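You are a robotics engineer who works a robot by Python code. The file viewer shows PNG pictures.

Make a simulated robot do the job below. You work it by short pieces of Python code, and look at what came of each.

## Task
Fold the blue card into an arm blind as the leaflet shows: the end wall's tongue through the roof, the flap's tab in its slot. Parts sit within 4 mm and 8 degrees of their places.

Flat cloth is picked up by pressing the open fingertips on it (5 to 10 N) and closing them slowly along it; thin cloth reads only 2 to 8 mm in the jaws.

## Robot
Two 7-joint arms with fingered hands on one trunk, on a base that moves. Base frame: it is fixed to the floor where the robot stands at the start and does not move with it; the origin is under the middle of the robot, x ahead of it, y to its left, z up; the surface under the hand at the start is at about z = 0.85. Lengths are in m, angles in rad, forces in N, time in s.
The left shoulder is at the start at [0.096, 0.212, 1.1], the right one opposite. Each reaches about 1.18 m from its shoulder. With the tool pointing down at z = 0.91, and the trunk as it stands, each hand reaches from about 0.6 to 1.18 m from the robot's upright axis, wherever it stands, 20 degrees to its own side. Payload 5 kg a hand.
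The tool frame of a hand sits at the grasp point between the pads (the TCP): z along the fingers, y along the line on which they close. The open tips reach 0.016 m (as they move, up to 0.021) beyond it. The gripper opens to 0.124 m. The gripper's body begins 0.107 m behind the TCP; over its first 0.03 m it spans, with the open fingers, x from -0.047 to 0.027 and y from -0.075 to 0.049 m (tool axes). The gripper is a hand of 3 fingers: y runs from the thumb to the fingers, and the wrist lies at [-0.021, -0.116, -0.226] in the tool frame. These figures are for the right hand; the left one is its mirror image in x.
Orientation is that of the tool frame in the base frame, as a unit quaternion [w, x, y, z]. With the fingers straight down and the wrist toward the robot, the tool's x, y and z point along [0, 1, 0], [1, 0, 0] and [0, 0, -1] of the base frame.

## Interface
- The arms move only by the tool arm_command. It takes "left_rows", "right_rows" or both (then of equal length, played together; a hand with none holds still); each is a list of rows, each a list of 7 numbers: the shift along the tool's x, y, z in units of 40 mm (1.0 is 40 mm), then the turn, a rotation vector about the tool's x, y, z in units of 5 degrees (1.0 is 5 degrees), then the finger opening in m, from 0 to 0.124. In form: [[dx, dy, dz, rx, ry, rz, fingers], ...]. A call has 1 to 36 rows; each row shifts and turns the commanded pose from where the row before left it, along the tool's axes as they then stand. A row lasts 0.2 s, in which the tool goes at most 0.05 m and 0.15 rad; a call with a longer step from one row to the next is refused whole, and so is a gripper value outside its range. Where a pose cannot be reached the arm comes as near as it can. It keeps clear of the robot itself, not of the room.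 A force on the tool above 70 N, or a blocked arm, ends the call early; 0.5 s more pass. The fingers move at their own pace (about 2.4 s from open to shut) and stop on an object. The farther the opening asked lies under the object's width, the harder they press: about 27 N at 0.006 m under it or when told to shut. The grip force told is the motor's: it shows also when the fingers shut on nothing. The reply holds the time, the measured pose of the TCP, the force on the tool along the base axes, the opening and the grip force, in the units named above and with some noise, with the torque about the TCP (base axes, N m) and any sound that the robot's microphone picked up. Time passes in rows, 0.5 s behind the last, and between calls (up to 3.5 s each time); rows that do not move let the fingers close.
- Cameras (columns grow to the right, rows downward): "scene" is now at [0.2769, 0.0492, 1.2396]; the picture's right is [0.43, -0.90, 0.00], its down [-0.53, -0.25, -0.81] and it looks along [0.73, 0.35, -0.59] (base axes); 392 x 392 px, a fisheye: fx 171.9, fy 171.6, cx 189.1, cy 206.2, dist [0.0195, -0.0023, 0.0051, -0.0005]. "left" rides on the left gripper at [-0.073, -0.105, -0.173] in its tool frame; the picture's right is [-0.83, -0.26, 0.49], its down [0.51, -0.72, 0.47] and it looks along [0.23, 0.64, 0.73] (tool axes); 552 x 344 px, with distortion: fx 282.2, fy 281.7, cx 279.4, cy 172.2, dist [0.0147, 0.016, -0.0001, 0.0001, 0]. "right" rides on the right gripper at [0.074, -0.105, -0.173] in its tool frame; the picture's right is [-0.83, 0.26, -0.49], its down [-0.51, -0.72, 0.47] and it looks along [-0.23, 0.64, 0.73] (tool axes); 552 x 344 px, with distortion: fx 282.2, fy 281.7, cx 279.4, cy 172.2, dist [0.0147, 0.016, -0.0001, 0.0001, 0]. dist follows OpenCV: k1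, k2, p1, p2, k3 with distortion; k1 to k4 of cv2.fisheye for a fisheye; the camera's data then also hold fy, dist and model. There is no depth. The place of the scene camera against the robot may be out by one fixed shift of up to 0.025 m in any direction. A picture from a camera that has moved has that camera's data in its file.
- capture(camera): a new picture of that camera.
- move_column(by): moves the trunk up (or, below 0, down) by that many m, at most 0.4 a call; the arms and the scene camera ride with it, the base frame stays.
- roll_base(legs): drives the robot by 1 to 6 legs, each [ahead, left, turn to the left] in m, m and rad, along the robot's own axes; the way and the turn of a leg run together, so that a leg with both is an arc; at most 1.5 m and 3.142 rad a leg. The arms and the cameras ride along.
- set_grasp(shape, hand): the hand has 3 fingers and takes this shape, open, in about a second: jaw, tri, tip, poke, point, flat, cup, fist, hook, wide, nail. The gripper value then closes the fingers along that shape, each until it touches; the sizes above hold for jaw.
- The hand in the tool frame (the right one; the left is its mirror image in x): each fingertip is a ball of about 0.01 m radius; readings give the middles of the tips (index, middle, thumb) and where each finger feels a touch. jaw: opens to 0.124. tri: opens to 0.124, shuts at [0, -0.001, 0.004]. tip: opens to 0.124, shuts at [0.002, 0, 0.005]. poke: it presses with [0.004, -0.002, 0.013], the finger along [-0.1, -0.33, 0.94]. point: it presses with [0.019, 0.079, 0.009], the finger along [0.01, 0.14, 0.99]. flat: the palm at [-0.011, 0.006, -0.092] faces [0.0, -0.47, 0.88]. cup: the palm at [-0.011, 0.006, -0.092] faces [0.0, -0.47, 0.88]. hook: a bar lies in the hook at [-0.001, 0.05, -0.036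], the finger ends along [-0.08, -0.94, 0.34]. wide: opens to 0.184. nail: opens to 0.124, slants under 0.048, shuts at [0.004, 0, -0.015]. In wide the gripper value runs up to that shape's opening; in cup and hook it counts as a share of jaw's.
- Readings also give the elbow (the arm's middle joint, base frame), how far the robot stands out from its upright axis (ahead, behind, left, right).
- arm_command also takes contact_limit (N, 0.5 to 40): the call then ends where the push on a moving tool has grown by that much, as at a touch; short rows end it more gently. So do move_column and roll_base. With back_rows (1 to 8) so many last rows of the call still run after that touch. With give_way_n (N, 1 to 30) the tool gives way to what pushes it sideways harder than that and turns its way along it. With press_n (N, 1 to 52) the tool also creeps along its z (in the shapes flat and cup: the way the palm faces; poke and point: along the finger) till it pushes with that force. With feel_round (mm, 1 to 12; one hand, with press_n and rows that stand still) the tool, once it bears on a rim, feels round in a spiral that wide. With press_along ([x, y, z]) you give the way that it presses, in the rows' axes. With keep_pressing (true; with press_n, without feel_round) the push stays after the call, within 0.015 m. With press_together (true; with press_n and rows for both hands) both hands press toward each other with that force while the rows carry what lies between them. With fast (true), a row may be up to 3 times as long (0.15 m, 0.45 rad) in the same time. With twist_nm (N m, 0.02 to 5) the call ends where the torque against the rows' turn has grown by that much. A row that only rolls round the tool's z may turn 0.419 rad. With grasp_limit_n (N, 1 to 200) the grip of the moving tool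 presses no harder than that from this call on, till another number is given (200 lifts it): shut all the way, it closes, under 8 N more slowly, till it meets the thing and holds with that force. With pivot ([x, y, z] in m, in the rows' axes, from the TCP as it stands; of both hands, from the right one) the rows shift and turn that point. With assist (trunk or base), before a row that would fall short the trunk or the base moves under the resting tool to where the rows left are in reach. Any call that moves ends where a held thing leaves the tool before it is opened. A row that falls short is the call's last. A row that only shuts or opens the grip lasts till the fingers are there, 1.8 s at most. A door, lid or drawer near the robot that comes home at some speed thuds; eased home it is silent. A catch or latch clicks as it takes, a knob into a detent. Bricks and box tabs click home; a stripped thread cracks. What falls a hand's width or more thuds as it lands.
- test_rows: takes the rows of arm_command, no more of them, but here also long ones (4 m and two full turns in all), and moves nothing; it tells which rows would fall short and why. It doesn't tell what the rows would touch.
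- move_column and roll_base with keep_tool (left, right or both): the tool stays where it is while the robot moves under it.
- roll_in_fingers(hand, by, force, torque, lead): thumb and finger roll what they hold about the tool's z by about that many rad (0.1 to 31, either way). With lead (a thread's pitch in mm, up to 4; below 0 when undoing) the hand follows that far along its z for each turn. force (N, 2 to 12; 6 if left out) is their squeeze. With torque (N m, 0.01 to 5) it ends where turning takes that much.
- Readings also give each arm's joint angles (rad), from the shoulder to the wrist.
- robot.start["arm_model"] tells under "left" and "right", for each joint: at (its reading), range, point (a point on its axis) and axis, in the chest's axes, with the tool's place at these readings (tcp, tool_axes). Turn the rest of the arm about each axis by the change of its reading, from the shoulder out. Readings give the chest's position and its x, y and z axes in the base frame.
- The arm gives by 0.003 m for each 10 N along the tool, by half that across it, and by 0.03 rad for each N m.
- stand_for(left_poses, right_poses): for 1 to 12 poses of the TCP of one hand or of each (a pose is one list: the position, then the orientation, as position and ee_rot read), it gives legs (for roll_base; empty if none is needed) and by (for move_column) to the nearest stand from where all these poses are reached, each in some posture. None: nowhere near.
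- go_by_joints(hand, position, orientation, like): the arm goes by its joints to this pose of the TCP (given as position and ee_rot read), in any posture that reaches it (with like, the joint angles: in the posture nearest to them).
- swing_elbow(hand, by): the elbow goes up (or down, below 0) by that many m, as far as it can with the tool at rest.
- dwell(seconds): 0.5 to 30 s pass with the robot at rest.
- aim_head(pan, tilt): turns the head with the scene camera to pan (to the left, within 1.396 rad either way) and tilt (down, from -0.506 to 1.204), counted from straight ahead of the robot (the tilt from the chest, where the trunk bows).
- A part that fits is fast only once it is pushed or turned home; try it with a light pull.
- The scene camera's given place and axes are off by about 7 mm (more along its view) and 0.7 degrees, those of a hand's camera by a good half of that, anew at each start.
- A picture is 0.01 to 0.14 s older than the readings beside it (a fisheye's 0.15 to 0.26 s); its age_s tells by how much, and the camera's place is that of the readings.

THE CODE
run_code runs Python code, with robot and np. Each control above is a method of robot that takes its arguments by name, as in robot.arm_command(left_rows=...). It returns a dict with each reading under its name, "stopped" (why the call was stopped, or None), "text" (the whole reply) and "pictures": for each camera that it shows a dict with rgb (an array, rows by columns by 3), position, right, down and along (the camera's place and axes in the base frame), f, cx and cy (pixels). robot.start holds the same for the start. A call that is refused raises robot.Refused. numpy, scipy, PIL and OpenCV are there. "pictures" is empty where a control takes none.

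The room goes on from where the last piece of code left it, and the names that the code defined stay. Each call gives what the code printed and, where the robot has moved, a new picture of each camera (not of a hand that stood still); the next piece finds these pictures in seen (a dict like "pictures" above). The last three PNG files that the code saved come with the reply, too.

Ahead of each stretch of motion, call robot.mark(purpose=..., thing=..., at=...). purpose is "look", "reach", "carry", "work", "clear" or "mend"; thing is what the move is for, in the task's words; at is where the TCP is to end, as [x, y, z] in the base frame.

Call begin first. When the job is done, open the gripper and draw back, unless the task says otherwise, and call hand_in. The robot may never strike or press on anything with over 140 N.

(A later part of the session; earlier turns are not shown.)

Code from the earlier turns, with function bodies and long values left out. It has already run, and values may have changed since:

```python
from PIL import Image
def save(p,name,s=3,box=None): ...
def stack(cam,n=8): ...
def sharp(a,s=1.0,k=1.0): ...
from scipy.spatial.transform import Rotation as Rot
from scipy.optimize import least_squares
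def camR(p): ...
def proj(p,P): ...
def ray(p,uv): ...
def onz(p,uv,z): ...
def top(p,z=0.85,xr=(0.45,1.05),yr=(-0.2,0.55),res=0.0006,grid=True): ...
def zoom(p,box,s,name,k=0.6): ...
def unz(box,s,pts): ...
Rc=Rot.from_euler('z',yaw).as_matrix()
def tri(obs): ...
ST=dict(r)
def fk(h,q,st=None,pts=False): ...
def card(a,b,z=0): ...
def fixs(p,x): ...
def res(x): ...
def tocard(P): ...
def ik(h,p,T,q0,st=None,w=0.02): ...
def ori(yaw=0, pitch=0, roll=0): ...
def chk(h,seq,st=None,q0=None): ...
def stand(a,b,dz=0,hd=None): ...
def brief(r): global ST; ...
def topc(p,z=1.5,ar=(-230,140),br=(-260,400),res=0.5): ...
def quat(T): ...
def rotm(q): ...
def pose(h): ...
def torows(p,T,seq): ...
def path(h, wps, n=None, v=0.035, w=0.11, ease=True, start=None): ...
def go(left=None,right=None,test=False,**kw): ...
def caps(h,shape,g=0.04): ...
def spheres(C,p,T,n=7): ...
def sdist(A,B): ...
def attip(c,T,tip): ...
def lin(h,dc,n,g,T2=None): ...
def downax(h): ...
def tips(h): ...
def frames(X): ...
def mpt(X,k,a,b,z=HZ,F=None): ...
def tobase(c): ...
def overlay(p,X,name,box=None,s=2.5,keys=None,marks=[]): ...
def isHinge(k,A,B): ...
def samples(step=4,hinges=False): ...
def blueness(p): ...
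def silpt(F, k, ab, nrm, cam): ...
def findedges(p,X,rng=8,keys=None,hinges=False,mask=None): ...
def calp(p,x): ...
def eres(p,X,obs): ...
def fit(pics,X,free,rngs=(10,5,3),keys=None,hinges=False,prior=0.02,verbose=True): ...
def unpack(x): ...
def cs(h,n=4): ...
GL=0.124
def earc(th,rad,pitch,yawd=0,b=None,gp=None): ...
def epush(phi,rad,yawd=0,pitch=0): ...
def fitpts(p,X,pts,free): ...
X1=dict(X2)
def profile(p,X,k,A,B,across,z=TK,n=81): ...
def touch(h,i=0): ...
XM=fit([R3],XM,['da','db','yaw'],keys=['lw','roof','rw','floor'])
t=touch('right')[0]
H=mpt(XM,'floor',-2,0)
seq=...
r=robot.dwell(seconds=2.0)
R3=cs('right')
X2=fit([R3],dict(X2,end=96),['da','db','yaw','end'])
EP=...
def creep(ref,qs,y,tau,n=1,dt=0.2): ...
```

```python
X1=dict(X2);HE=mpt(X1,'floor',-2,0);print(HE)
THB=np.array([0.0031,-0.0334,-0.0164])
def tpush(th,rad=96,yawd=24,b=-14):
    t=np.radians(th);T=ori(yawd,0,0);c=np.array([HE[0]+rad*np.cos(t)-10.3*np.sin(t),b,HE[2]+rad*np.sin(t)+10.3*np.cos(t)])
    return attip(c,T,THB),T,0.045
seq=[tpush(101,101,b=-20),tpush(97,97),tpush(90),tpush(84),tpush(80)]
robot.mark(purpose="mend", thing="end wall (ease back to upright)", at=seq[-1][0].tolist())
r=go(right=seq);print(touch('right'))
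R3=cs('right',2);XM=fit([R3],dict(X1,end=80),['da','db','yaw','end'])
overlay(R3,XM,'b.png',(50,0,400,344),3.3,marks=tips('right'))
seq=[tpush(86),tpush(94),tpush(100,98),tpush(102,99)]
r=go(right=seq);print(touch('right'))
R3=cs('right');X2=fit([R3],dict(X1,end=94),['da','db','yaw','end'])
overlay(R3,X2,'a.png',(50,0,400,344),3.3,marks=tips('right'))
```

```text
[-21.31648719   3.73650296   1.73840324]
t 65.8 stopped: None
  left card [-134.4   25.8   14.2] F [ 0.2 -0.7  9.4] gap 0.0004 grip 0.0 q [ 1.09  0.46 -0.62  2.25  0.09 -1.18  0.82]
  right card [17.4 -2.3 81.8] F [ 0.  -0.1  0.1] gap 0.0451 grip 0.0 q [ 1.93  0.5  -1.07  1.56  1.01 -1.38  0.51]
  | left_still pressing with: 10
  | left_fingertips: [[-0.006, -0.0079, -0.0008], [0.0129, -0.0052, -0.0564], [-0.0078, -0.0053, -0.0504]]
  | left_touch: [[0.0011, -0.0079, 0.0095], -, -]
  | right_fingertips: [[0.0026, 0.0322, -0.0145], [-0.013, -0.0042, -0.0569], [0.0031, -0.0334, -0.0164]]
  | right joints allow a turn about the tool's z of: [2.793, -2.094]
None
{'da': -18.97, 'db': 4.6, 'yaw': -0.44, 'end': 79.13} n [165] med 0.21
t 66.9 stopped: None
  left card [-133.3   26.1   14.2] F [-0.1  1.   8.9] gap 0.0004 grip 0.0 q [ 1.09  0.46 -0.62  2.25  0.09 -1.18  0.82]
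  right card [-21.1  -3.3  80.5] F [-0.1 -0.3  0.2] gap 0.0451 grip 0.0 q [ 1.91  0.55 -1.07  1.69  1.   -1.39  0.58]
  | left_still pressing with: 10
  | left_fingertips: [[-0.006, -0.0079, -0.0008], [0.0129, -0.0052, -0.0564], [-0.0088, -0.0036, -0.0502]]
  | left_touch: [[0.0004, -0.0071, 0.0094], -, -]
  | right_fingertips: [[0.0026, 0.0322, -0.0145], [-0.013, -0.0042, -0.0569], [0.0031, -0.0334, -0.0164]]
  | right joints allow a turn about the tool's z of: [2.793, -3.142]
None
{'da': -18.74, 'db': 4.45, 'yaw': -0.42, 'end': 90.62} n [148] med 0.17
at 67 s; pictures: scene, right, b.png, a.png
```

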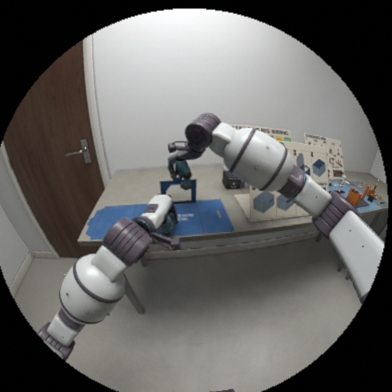

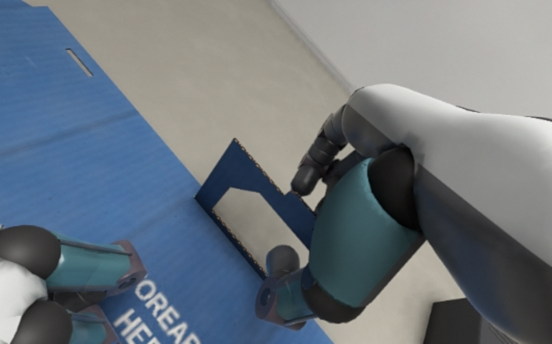

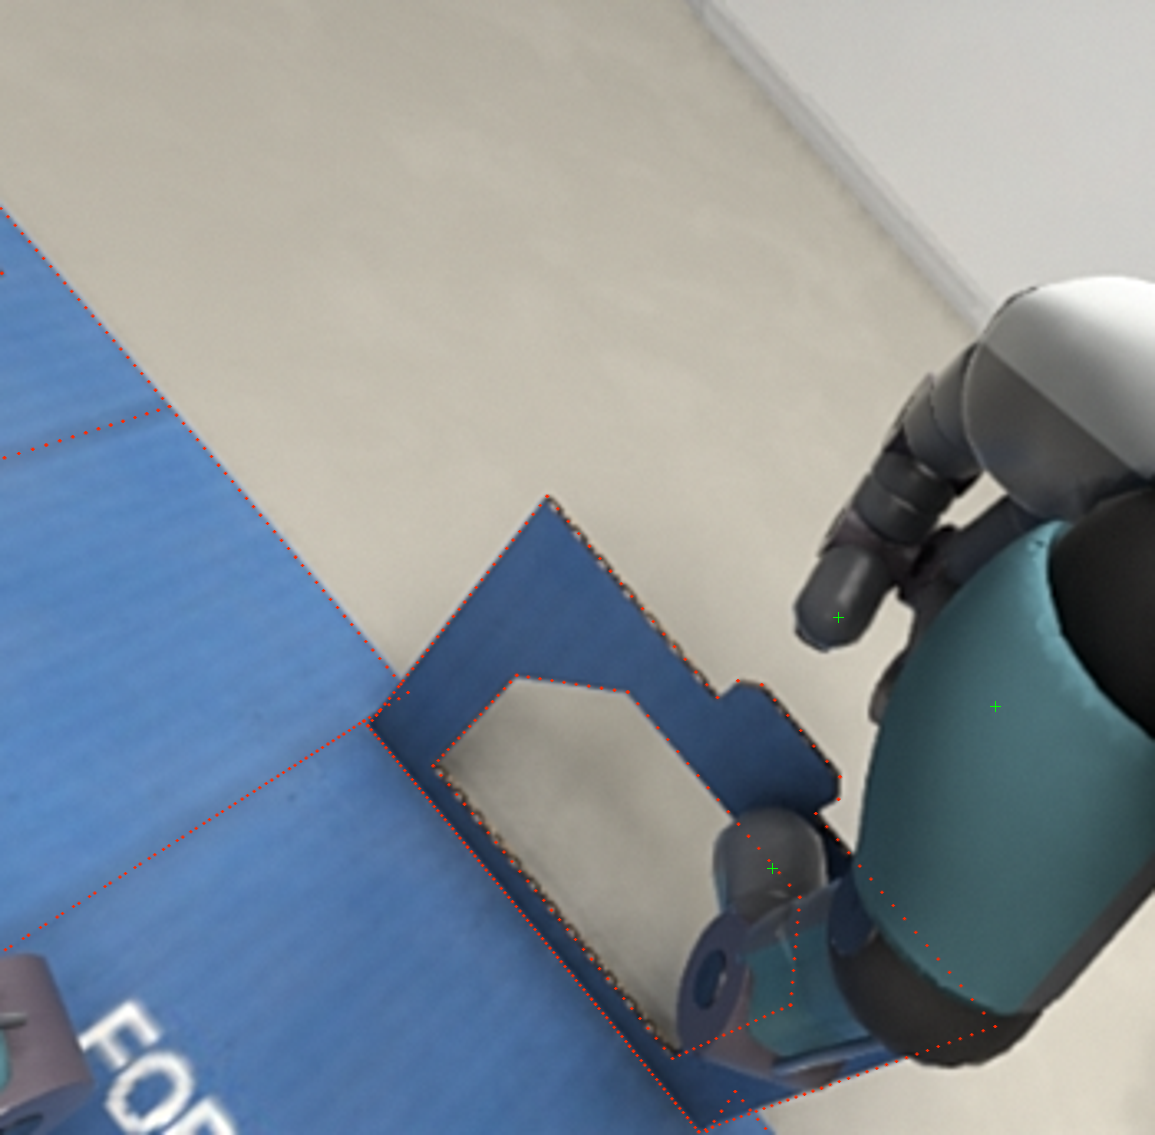

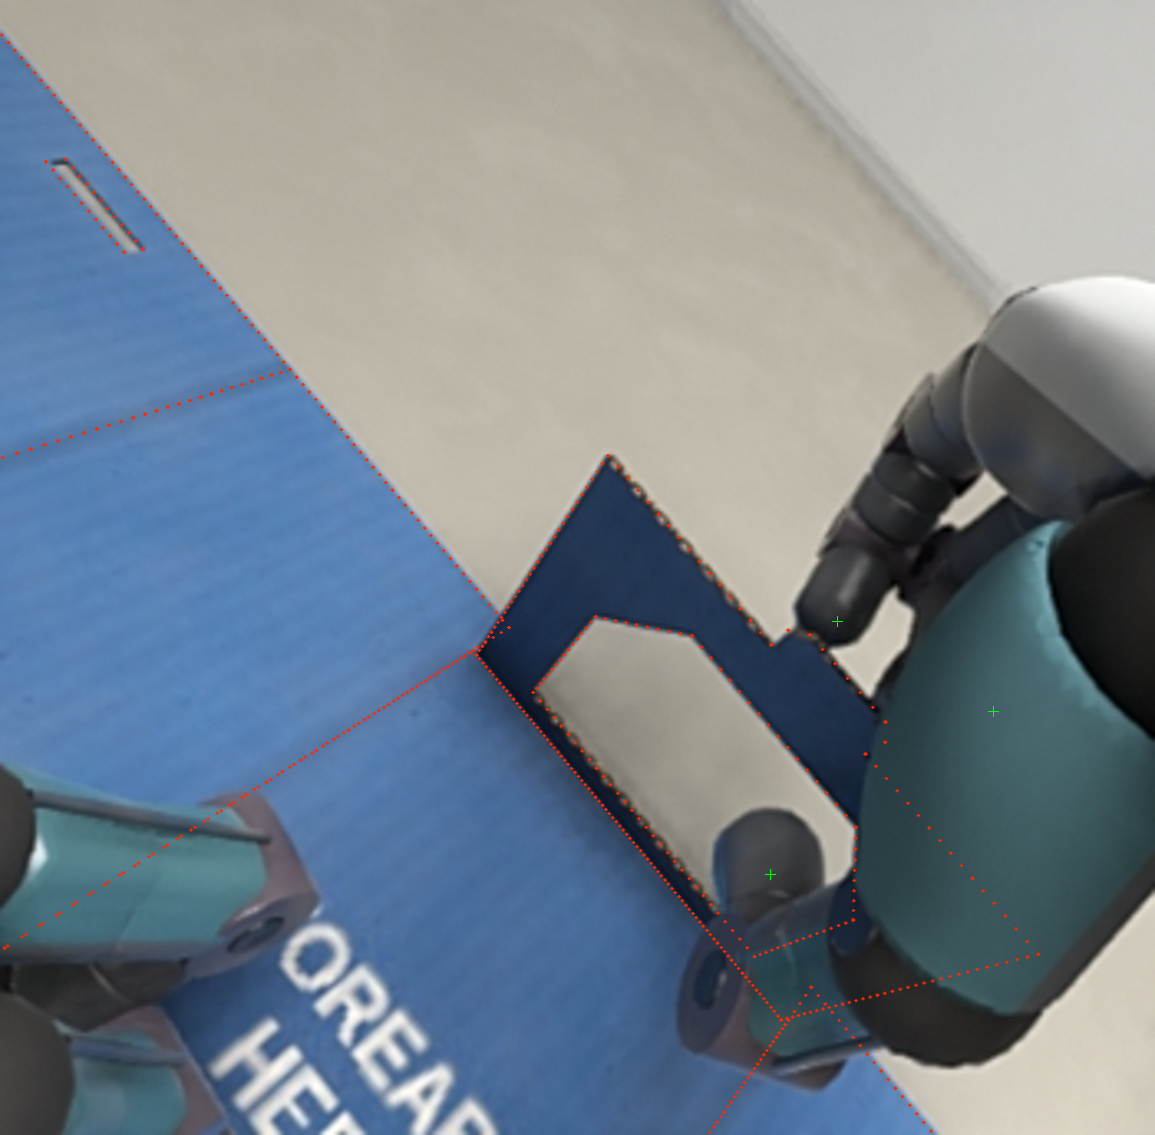

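```python
X1=dict(X2)
def oz(z,y):
    z=np.array(z,float);z/=np.linalg.norm(z);y=np.array(y,float);y-=z*(y@z);y/=np.linalg.norm(y)
    return Rc@np.array([np.cross(y,z),y,z]).T
sd=lambda d:np.sin(np.radians(d));cd=lambda d:np.cos(np.radians(d))
def fwd(psi,down=0,yw=0):
    # fingers forward; y toward left, rolled up by psi
    R=Rot.from_euler('z',yw,degrees=True).as_matrix()@Rot.from_euler('y',down,degrees=True).as_matrix()
    return oz(R@[1,0,0],R@[0,cd(psi),sd(psi)])
def chk2(h,seq,st=None,q0=None):
    q=np.array(ST[h+'_joint angles']) if q0 is None else q0
    for n,c,T in seq:
        q,e,er,P=ik(h,card(*c),T,q,st)
        print(h[0],n,np.round(q,2),'err %.3f %.2f'%(e,er),'elbow',np.round(tocard(P[3])),'wrist',np.round(tocard(P[5])))
    return q
Rs=[('mid',(-220,-120,130),fwd(60,45)),('under',(-224,-130,15),fwd(50,0)),('45',(-205,-110,65),fwd(25,4)),('hold',(-187,-67,50),fwd(0,8))]
Ls=[('hold',(-175,30,14),ori(-60,35,-12)),('mid',(-260,250,60),fwd(170,40)),('under',(-224,330,-12),fwd(180,0)),('under2',(-224,330,-12),fwd(200,0,-10)),('up',(-200,150,220),fwd(180,15)),('closed',(-190,-10,120),fwd(180,50,-10)),('down',(-140,-80,110),ori(-90,0,0)),('down',(-140,-80,110),ori(-90,0,25)),('hook',(-140,-80,95),ori(-90,-35,0)),('hook2',(-140,-80,95),ori(-90,-35,25)),('hook3',(-140,-80,95),ori(-90,-35,45))]
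for back in (0,0.1):
    st=dict(ST);st['chest position']=np.array(ST['chest position'])-Rc@[back,0,0];print('back',back)
    chk2('right',Rs,st);chk2('left',Ls,st)
L3=cs('left');Image.fromarray(topc(L3,z=0.7,ar=(-240,-150),br=(-260,40),res=0.25)).save('a.png')
```

```text
back 0
r mid [ 1.12  0.84 -0.4   2.51  0.43 -1.17  0.36] err 0.016 0.05 elbow [-587. -531.  -19.] wrist [-420. -207.  233.]
r under [ 0.94  1.08 -1.02  2.28 -1.58 -0.86  1.45] err 0.000 0.00 elbow [-677. -592.   22.] wrist [-449. -221.  -60.]
r 45 [ 1.26  1.19 -1.14  2.41 -0.97 -0.62  0.79] err 0.000 0.00 elbow [-637. -615.   95.] wrist [-432. -224.   51.]
r hold [ 1.67  1.11 -1.43  2.41 -0.27 -0.64  0.02] err 0.000 0.00 elbow [-561. -597.  138.] wrist [-407. -183.  103.]
l hold [ 1.08  0.53 -0.39  2.05  1.28 -0.99 -0.18] err 0.000 0.00 elbow [-552.  471. -106.] wrist [-248.  247.  125.]
l mid [ 0.7   1.05 -0.01  2.49  1.11 -0.92 -0.81] err 0.000 0.00 elbow [-713.  655.   18.] wrist [-432.  368.  206.]
l under [ 0.16  1.14  0.04  2.27  0.64  0.07 -1.22] err 0.000 0.00 elbow [-824.  676.   60.] wrist [-449.  446.    9.]
l under2 [ 0.02  1.47  0.11  2.26  0.54  0.13 -1.23] err 0.000 0.00 elbow [-765.  717.  195.] wrist [-428.  469.   48.]
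l up [-0.29  1.98  0.98  2.49  0.29 -0.57  0.16] err 0.000 0.00 elbow [-586.  667.  370.] wrist [-412.  266.  299.]
l closed [-0.54  2.39  1.23  2.18  1.28 -0.53 -0.31] err 0.000 0.00 elbow [-424.  542.  390.] wrist [-297.  126.  306.]
l down [-0.85  2.57  1.57  1.73  1.94 -0.91 -0.47] err 0.021 0.12 elbow [-352.  469.  299.] wrist [-145.   78.  322.]
l down [-0.84  2.57  1.57  1.91  1.43 -0.85 -0.28] err 0.005 0.03 elbow [-352.  469.  303.] wrist [-219.   47.  319.]
l hook [-0.82  2.57  1.57  1.84  1.67 -1.13 -0.29] err 0.073 0.45 elbow [-353.  469.  311.] wrist [-188.   58.  335.]
l hook2 [-0.83  2.57  1.57  2.    1.23 -1.13 -0.11] err 0.061 0.37 elbow [-353.  469.  306.] wrist [-257.   37.  318.]
l hook3 [-0.89  2.57  1.57  2.13  0.82 -1.19  0.02] err 0.056 0.34 elbow [-350.  469.  278.] wrist [-310.   28.  281.]
back 0.1
r mid [ 1.56  1.02 -0.93  2.33  0.29 -0.98  0.71] err 0.000 0.00 elbow [-639. -576.  110.] wrist [-443. -196.  226.]
r under [ 1.35  1.04 -1.33  2.08 -1.48 -0.91  1.55] err 0.000 0.00 elbow [-685. -578.   56.] wrist [-449. -221.  -60.]
r 45 [ 1.61  1.1  -1.4   2.19 -0.99 -0.59  0.96] err 0.000 0.00 elbow [-664. -595.  123.] wrist [-432. -224.   51.]
r hold [ 1.94  1.02 -1.65  2.18 -0.32 -0.53  0.21] err 0.000 0.00 elbow [-603. -573.  182.] wrist [-407. -183.  103.]
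l hold [ 1.21  0.39 -0.35  1.78  1.31 -1.08 -0.35] err 0.000 0.00 elbow [-593.  410.  -99.] wrist [-248.  247.  125.]
l mid [ 0.99  0.92 -0.21  2.26  1.13 -0.99 -0.92] err 0.000 0.00 elbow [-729.  617.   -9.] wrist [-432.  368.  206.]
l under [ 0.67  1.17 -0.39  2.08  0.73  0.07 -1.24] err 0.000 0.00 elbow [-825.  676.   57.] wrist [-449.  446.    9.]
l under2 [ 1.34  1.39 -1.12  2.05  0.2   0.13 -0.81] err 0.000 0.00 elbow [-780.  705.  177.] wrist [-428.  469.   48.]
l up [ 1.83  1.06 -1.04  2.25  0.75 -0.69 -0.61] err 0.000 0.00 elbow [-616.  640.  179.] wrist [-412.  266.  299.]
l closed [ 1.92  0.65 -1.12  1.92  1.31 -1.01 -0.76] err 0.000 0.00 elbow [-480.  504.  165.] wrist [-297.  126.  306.]
l down [ 2.06  0.3  -1.17  1.27  1.73 -1.36 -0.64] err 0.000 0.00 elbow [-406.  349.  210.] wrist [-119.   36.  335.]
l down [ 2.02  0.42 -1.19  1.61  1.36 -1.13 -0.57] err 0.000 0.00 elbow [-424.  404.  192.] wrist [-216.   36.  323.]
l hook [ 2.31  0.06 -1.57  1.02  1.69 -1.61 -0.59] err 0.000 0.00 elbow [-395.  230.  311.] wrist [-119. -114.  346.]
l hook2 [ 2.31  0.19 -1.58  1.44  1.29 -1.43 -0.3 ] err 0.000 0.00 elbow [-398.  294.  314.] wrist [-227. -114.  332.]
l hook3 [ 2.27  0.24 -1.6   1.67  0.87 -1.43 -0.09] err 0.000 0.00 elbow [-399.  318.  292.] wrist [-302. -114.  288.]
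at 67 s; pictures: a.png
```

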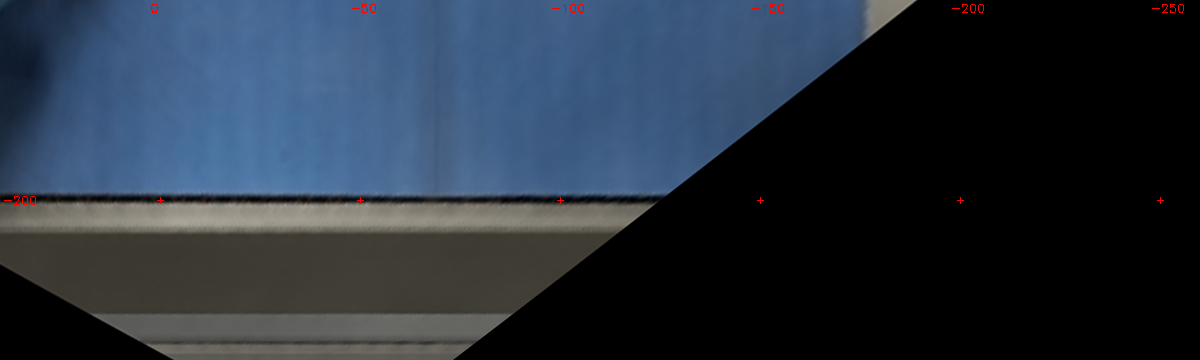

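```python
p,T=pose('right')
sr=path('right',[(p+Rc@[0.003,0,0.042],T,0.045),(card(-50,-60,150),ori(26,22,0),0.06),(card(-125,-125,135),fwd(60,45),0.07)],v=0.03,w=0.1)
SLh=spheres(caps('left','poke'),*pose('left'))
print(len(sr),[round(1000*sdist(SLh,spheres(caps('right','nail',0.06),s[0],s[1]))) for s in sr])
print([tuple(int(v) for v in tocard(s[0])) for s in sr])
go(right=sr,test=True)
robot.mark(purpose="reach", thing="right side wall", at=sr[-1][0].tolist())
r=go(right=sr)
R3=cs('right');X2=fit([R3],X1,['da','db','yaw','end'])
overlay(R3,X2,'a.png')
```

```text
12 [77, 85, 88, 92, 100, 110, 118, 122, 109, 102, 98, 97]
[(-19, -3, 100), (-18, -3, 118), (-19, -5, 128), (-24, -17, 138), (-35, -36, 146), (-48, -57, 149), (-61, -73, 149), (-75, -87, 148), (-90, -100, 146), (-103, -110, 143), (-114, -118, 139), (-125, -124, 134)]
every row is in reach
right fingertips at the last pose, as now bent (base frame): [[0.608, -0.067, 1.016], [0.555, -0.086, 1.029], [0.56, -0.088, 0.977]]
t 69.8 stopped: None
  left card [-133.1   25.7   14.2] F [ 0.3  0.8 10.9] gap 0.0004 grip 0.0 q [ 1.09  0.46 -0.62  2.25  0.09 -1.18  0.82]
  right card [-124.2 -126.8  136. ] F [ 0.2 -0.   0.4] gap 0.0703 grip 0.1 q [ 1.59  1.04 -0.93  2.34  0.33 -0.98  0.7 ]
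  | left_still pressing with: 10
  | left_fingertips: [[-0.006, -0.0079, -0.0008], [0.0129, -0.0052, -0.0564], [-0.0088, -0.0036, -0.0502]]
  | left_touch: [[0.0012, -0.0087, 0.0097], -, -]
  | right_fingertips: [[0.0, 0.0452, 0.0026], [-0.013, -0.0042, -0.0569], [0.0, -0.0458, 0.0039]]
  | right joints allow a turn about the tool's z of: [1.745, -4.363]
{'da': -18.84, 'db': 4.13, 'yaw': 0.0, 'end': 90.28} n [222] med 0.21
at 70 s; pictures: scene, right, a.png
```

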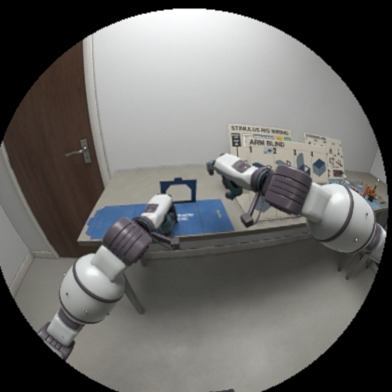

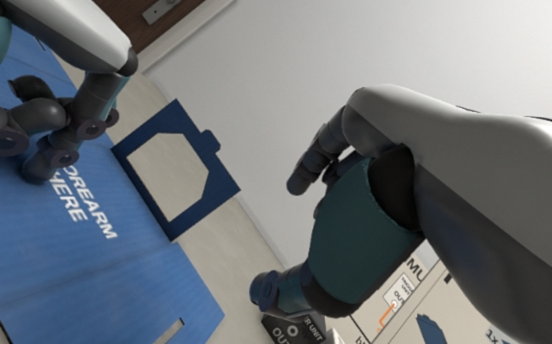

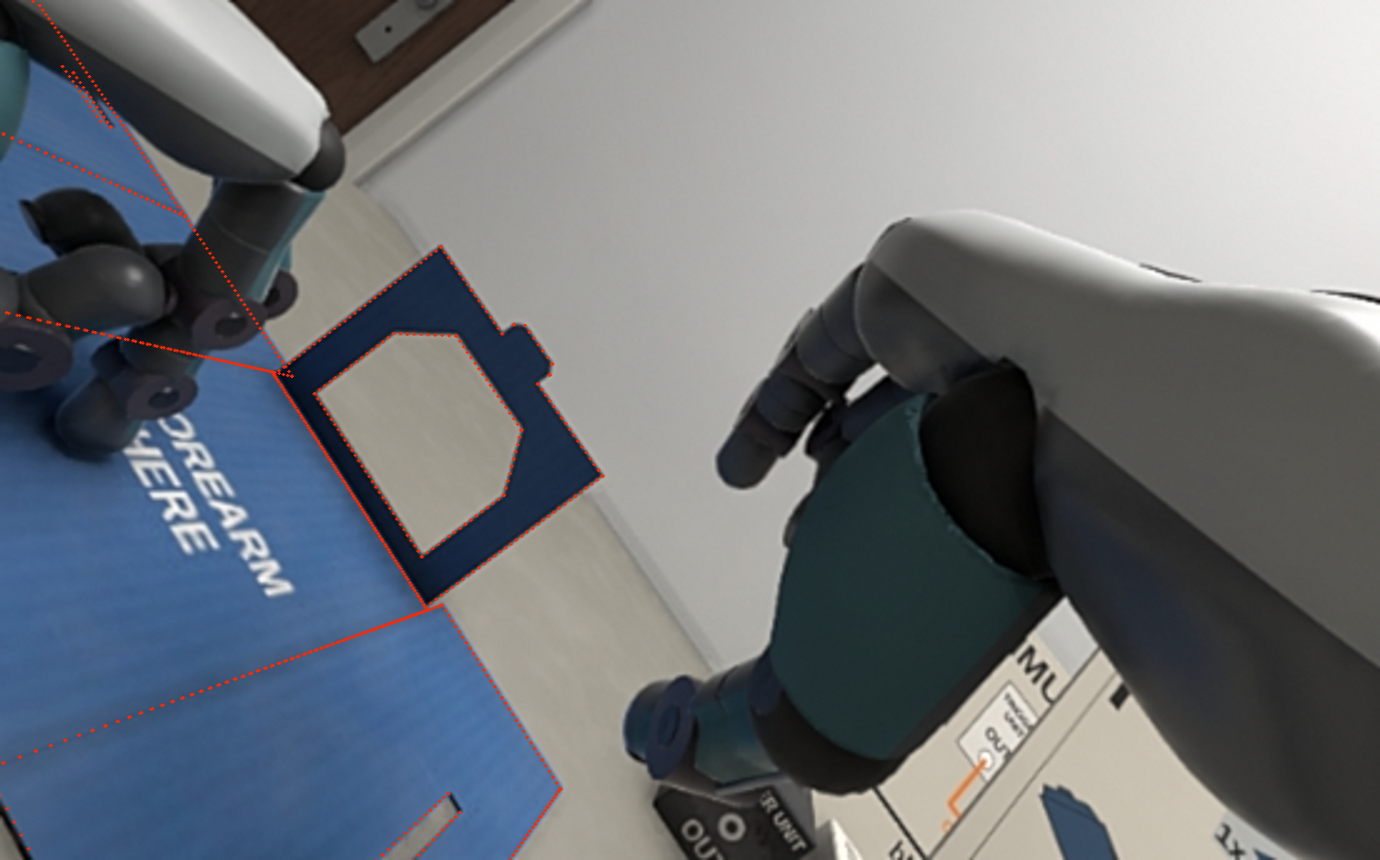

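```python
robot.mark(purpose="reach", thing="right side wall", at=(pose('right')[0]-Rc@[0.12,0,0]).tolist())
r=robot.roll_base(legs=[[-0.12,0,0]],keep_tool='left');brief(r);print(r['robot x, y, heading'],touch('left'))
R3=cs('right');X2=fit([R3],X1,['da','db','yaw','end'])
```

```text
t 73.5 stopped: None
  left card [-135.    26.6   15.1] F [-0.1 -0.1  9.8] gap 0.0004 grip 0.0 q [ 1.24  0.4  -0.62  1.95  0.18 -1.03  0.75]
  right card [-243.6 -124.5  138.5] F [0.6 0.3 0.7] gap 0.0703 grip 0.0 q [ 1.59  1.04 -0.93  2.34  0.33 -0.98  0.7 ]
  | left_still pressing with: 10
  | left_fingertips: [[-0.006, -0.0079, -0.0008], [0.0129, -0.0052, -0.0564], [-0.0088, -0.0036, -0.0502]]
  | left_touch: [[0.0008, -0.0073, 0.0103], -, -]
  | right_fingertips: [[0.0, 0.0452, 0.0026], [-0.013, -0.0042, -0.0569], [0.0, -0.0458, 0.0039]]
[-0.1975, 0.2944, -0.27] [array([-135.5,   24.8,    2.6]), None, None]
{'da': -17.6, 'db': 5.81, 'yaw': 0.34, 'end': 89.53} n [297] med 0.6
at 73 s; pictures: scene, right
```

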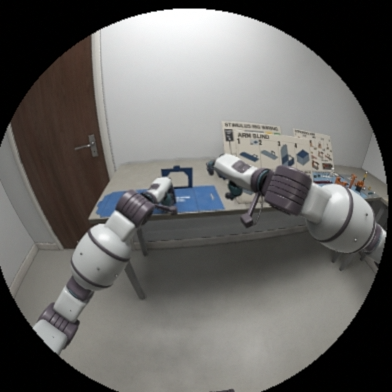

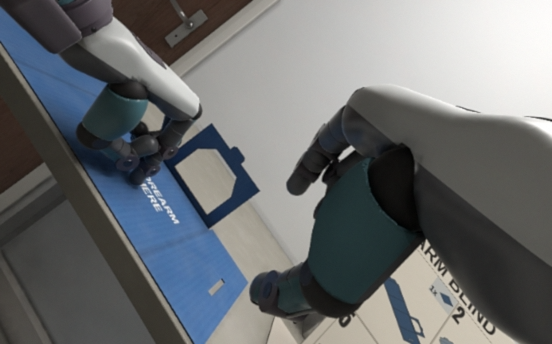

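```python
p,T=pose('left');TP=np.array([0.001,-0.0077,0.010]);c0=p+T@TP
n=9;seq=[]
for i in range(1,n+1):
    s=i/n;s=s-0.5*np.sin(2*np.pi*s)/(2*np.pi)
    Ti=Rot.from_euler('z',-42*s,degrees=True).as_matrix()@T
    seq.append((c0+Rc@[-0.035*s,0,0]-Ti@TP,Ti,GL))
go(left=seq,test=True)
robot.mark(purpose="carry", thing="blue card (front edge over the table's edge)", at=seq[-1][0].tolist())
r=go(left=seq+[seq[-1]],press_n=9,press_along=downax('left'),keep_pressing=True);print(touch('left'))
robot.mark(purpose="reach", thing="right side wall", at=card(-224,-130,15).tolist())
r=robot.set_grasp(shape='jaw',hand='right');brief(r)
R3=cs('right');L3=cs('left')
X2=fit([R3,L3],dict(X1,da=-53),['da','db','yaw','end'],rngs=(14,6,3));fit([R3],X2,['da','db','yaw','end']);fit([L3],X2,['da','db','yaw','end'])
overlay(R3,X2,'a.png');overlay(L3,X2,'b.png')
```

```text
every row is in reach
left fingertips at the last pose, as now bent (base frame): [[0.583, 0.079, 0.855], [0.601, 0.115, 0.898], [0.582, 0.105, 0.898]]
t 75.8 stopped: None
  left card [-166.1   25.7   13.7] F [3.1 0.5 8.6] gap 0.0004 grip 0.0 q [ 1.47  0.67 -0.82  1.73  1.5  -0.66 -0.23]
  right card [-243.1 -124.4  138.1] F [0.6 0.3 0.4] gap 0.0703 grip 0.1 q [ 1.59  1.04 -0.93  2.34  0.33 -0.98  0.7 ]
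  | left_still pressing with: 9
  | left_fingertips: [[-0.0066, -0.0045, 0.0011], [0.0129, -0.0052, -0.0564], [-0.0088, -0.0036, -0.0502]]
  | left_touch: [[0.0012, -0.0045, 0.0109], -, -]
  | right_fingertips: [[0.0, 0.0452, 0.0026], [-0.013, -0.0042, -0.0569], [0.0, -0.0458, 0.0039]]
  | left joints allow a turn about the tool's z of: [2.793, -2.967]
[array([-165.7,   22.8,    2.2]), None, None]
t 76.7 stopped: None
  left card [-166.4   25.5   13.8] F [ 4.1 -0.5  8.7] gap 0.0004 grip 0.1 q [ 1.47  0.67 -0.82  1.73  1.5  -0.66 -0.23]
  right card [-243.1 -124.6  138.1] F [ 0.5  0.4 -0.2] gap 0.113 grip 0.0 q [ 1.59  1.04 -0.93  2.34  0.33 -0.98  0.7 ]
  | left_still pressing with: 9
  | left_fingertips: [[-0.0066, -0.0045, 0.0011], [0.0129, -0.0052, -0.0564], [-0.0088, -0.0036, -0.0502]]
  | left_touch: [[0.0011, -0.0051, 0.0103], -, -]
  | right_fingertips: [[0.0087, 0.0709, 0.0048], [-0.0138, 0.0658, 0.005], [0.0004, -0.0714, 0.0014]]
{'da': -41.83, 'db': 3.09, 'yaw': -0.35, 'end': 90.67} n [232, 73] med 0.74
{'da': -43.04, 'db': 3.11, 'yaw': -0.07, 'end': 89.1} n [230] med 0.4
{'da': -40.58, 'db': -4.93, 'yaw': -1.22, 'end': -1.05} n [85] med 0.08
at 78 s; pictures: scene, right, left, a.png, b.png
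```

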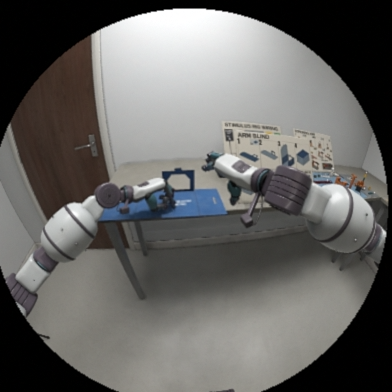

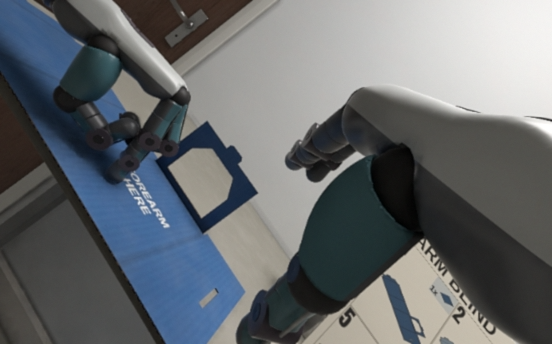

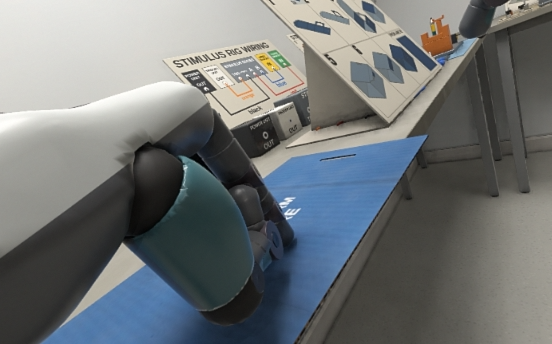

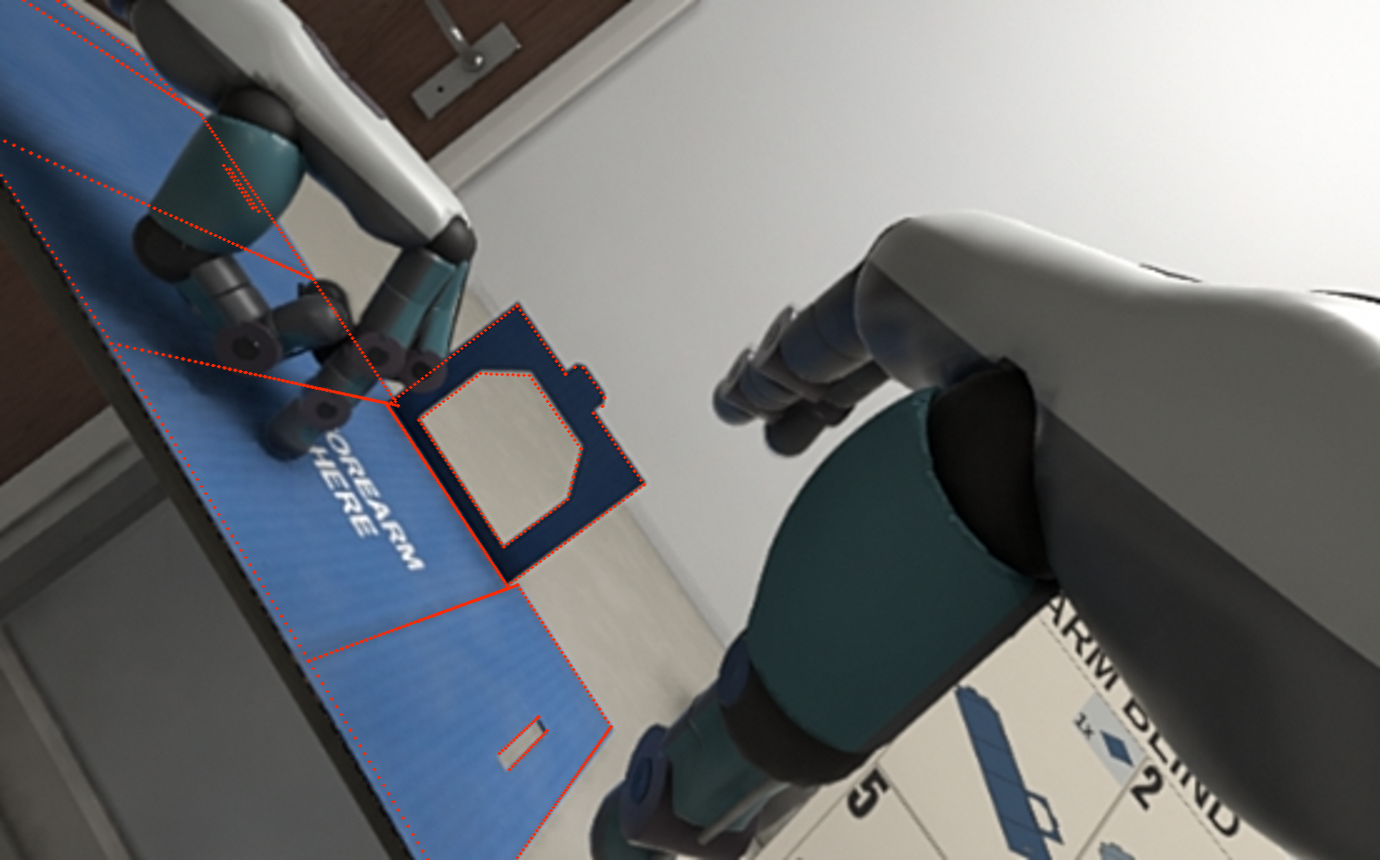

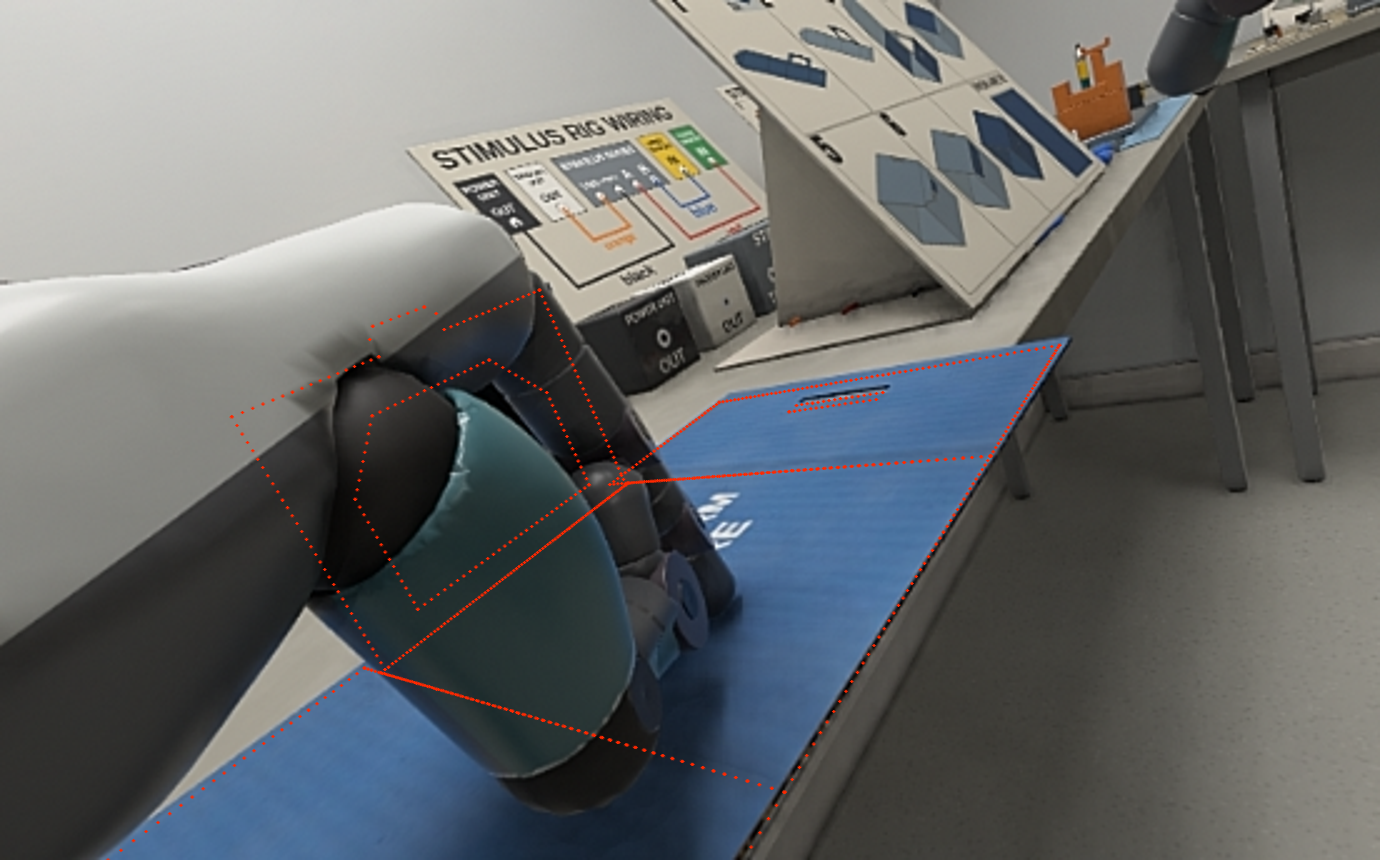

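```python
s=lin('left',(-11.5,0,0),3,GL)
robot.mark(purpose="carry", thing="blue card (front edge over the table's edge)", at=s[-1][0].tolist())
r=go(left=s+[s[-1]],press_n=9,press_along=downax('left'),keep_pressing=True);print(touch('left'))
R3=cs('right');L3=cs('left')
X2=fit([R3],dict(X2,da=-53,end=90),['da','db','yaw'],rngs=(10,6,3))
overlay(R3,X2,'a.png')
Image.fromarray(topc(L3,z=0.7,ar=(-270,-150),br=(-300,40),res=0.3)).save('b.png')
```

```text
t 79.4 stopped: None
  left card [-178.5   26.3   14.2] F [ 3.3 -1.1  8.7] gap 0.0004 grip 0.1 q [ 1.45  0.68 -0.82  1.76  1.48 -0.66 -0.2 ]
  right card [-243.3 -124.5  138.2] F [ 0.2 -0.3  0.2] gap 0.1163 grip 0.1 q [ 1.59  1.04 -0.93  2.34  0.33 -0.98  0.7 ]
  | left_still pressing with: 9
  | left_fingertips: [[-0.0057, -0.0072, -0.0001], [0.0129, -0.0052, -0.0564], [-0.0088, -0.0036, -0.0502]]
  | left_touch: [[0.0011, -0.0068, 0.0108], -, -]
  | right_fingertips: [[0.0091, 0.0695, 0.004], [-0.0149, 0.071, 0.0038], [-0.0007, -0.072, 0.0027]]
  | left joints allow a turn about the tool's z of: [2.967, -2.967]
[array([-179.4,   24.9,    1.5]), None, None]
{'da': -57.48, 'db': 2.29, 'yaw': -1.27} n [241] med 0.85
at 81 s; pictures: scene, left, a.png, b.png
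```

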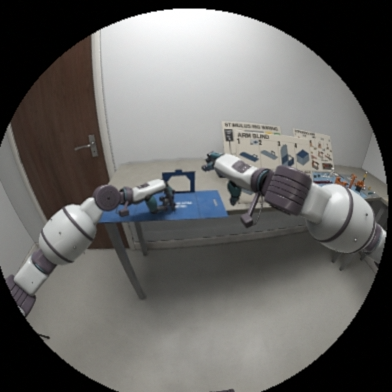

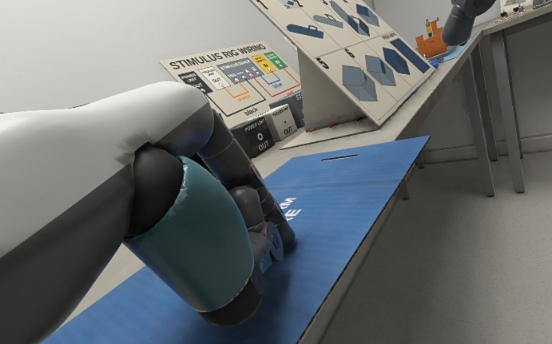

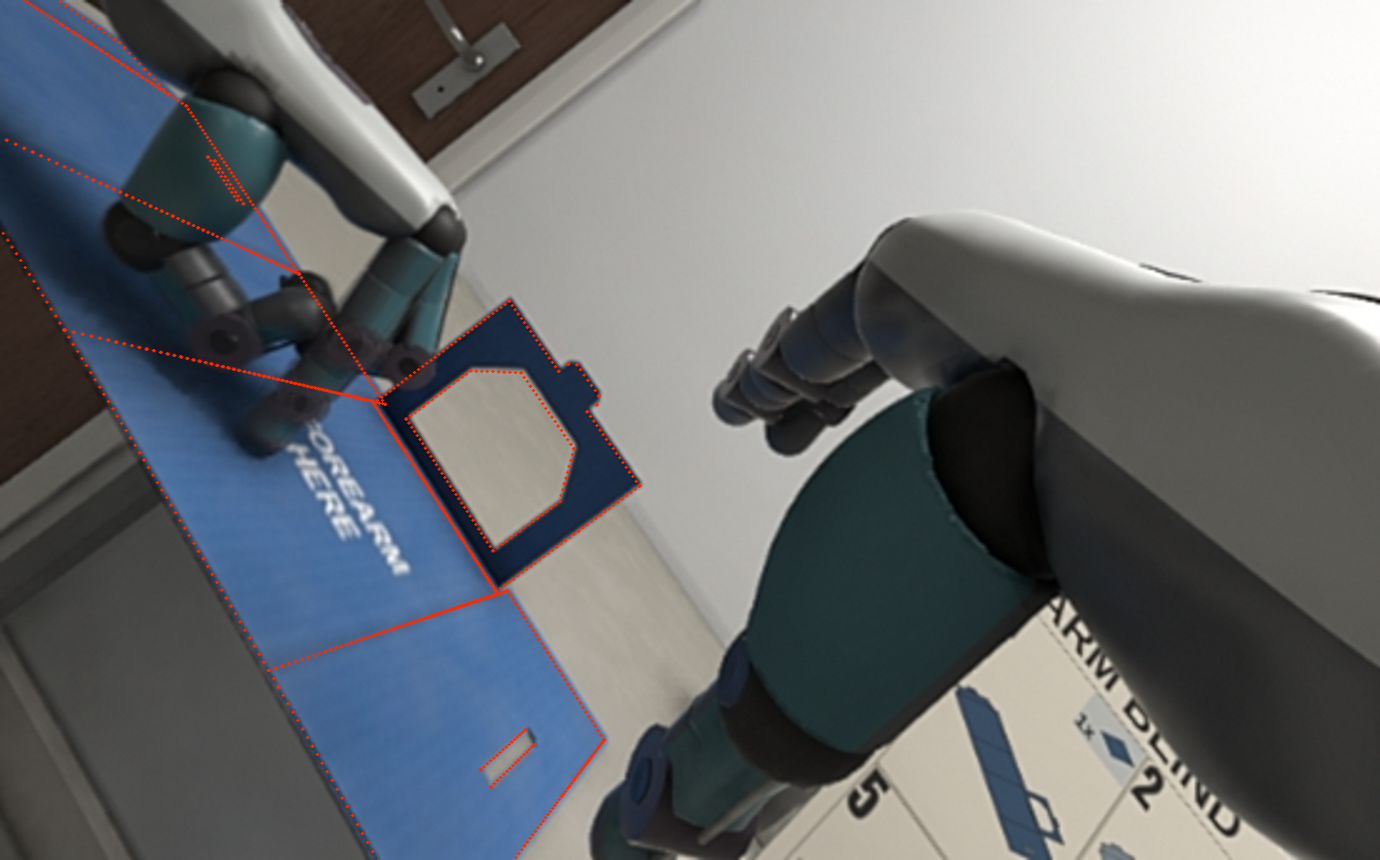

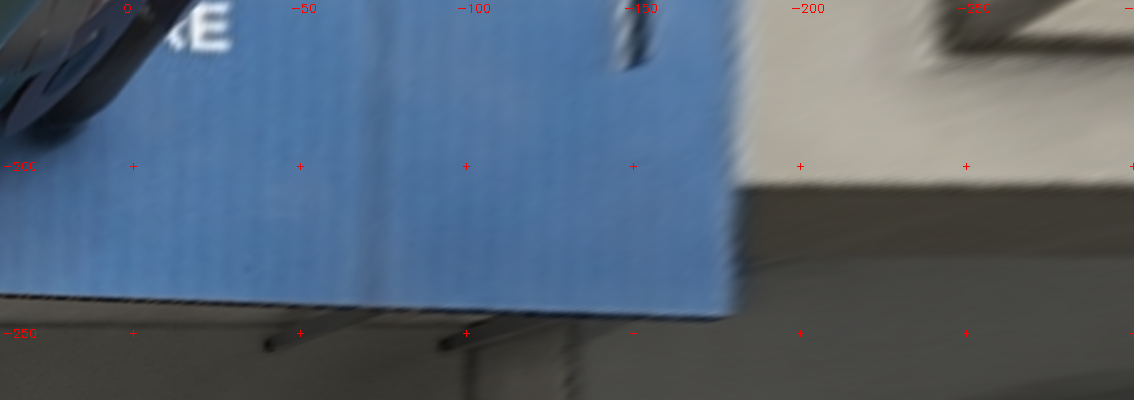

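```python
X1=dict(X2,yaw=-1.4,end=90.3)
def bx(a,b,z,X=None): return tobase(mpt(X or X1,'floor',a,b,z))
def bT(T,X=None): return Rot.from_euler('z',(X or X1)['yaw'],degrees=True).as_matrix()@T
def thumbR(g): return np.array([0,-g/2-0.0105,0.004])
def rwpose(th,rho,a,psi,down,g,off=11):
    T=bT(fwd(psi,down));c=bx(a,-70-rho*cd(th)-off*sd(th),1+rho*sd(th)-off*cd(th))
    return c-T@thumbR(g),T,g
w1=rwpose(0,84,-215,56,18,0.06,off=-35);w2=rwpose(0,84,-207,55,2,0.04,off=17);w3=rwpose(0,84,-167,55,0,0.04,off=16)
sr=path('right',[w1,w2,w3],n=16)
for s in sr: print(np.round(tocard(s[0]+s[1]@thumbR(s[2]))),np.round(tocard(s[0]+s[1]@[0.009,s[2]/2+0.0105,0.004])),round(s[2],3))
go(right=sr,test=True)
```

```text
[-267. -145.  107.] [-222.  -96.  154.] 0.06
[-269. -145.  102.] [-226.  -96.  150.] 0.06
[-271. -146.   96.] [-230.  -96.  146.] 0.06
[-273. -146.   89.] [-235.  -96.  140.] 0.06
[-275. -146.   80.] [-240.  -96.  133.] 0.06
[-277. -147.   69.] [-245.  -96.  124.] 0.06
[-277. -147.   57.] [-250.  -96.  114.] 0.06
[-277. -148.   44.] [-254.  -96.  102.] 0.06
[-275. -148.   31.] [-257.  -97.   88.] 0.058
[-273. -148.   13.] [-260. -100.   67.] 0.052
[-271. -149.   -3.] [-263. -103.   48.] 0.048
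[-269. -149.  -13.] [-264. -105.   34.] 0.043
[-268. -149.  -15.] [-266. -107.   30.] 0.04
[-259. -149.  -15.] [-257. -107.   30.] 0.04
[-244. -150.  -15.] [-243. -107.   30.] 0.04
[-228. -150.  -14.] [-227. -107.   31.] 0.04
every row is in reach
right fingertips at the last pose, as now bent (base frame): [[0.505, -0.017, 0.912], [0.5, -0.035, 0.927], [0.478, -0.101, 0.801]]
at 83 s; pictures: scene
```

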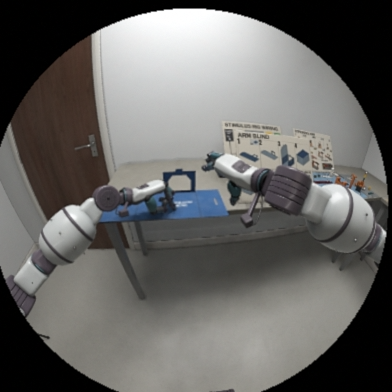

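```python
robot.mark(purpose="reach", thing="right side wall", at=sr[-1][0].tolist())
r=go(right=sr);print(tips('right'),touch('left'))
R3=cs('right');L3=cs('left')
overlay(R3,X1,'a.png',marks=tips('right'));overlay(L3,X1,'b.png',marks=tips('right'))
```

```text
t 87.0 stopped: None
  left card [-180.    26.3   11. ] F [-0.7  2.4  9. ] gap 0.0004 grip 0.0 q [ 1.45  0.69 -0.82  1.77  1.48 -0.65 -0.21]
  right card [-231.  -132.4   11.2] F [0.4 0.6 0.1] gap 0.0373 grip 0.0 q [ 0.94  0.86 -0.8   2.04 -1.64 -0.68  1.6 ]
  | left_still pressing with: 9
  | left_fingertips: [[-0.0041, 0.0041, 0.0043], [0.0129, -0.0052, -0.0564], [-0.0088, -0.0036, -0.0502]]
  | left_touch: [[0.0016, 0.0032, 0.0128], -, -]
  | right_fingertips: [[0.0083, 0.0297, 0.005], [-0.0165, 0.0295, 0.0051], [-0.0001, -0.0296, 0.0043]]
  | right joints allow a turn about the tool's z of: [4.014, -4.014]
[[-225.4 -108.6   30.7]
 [-225.8 -129.    44.8]
 [-227.1 -149.6  -12.9]] [array([-174.7,   17.8,    2.3]), None, None]
at 87 s; pictures: scene, right, a.png, b.png
```

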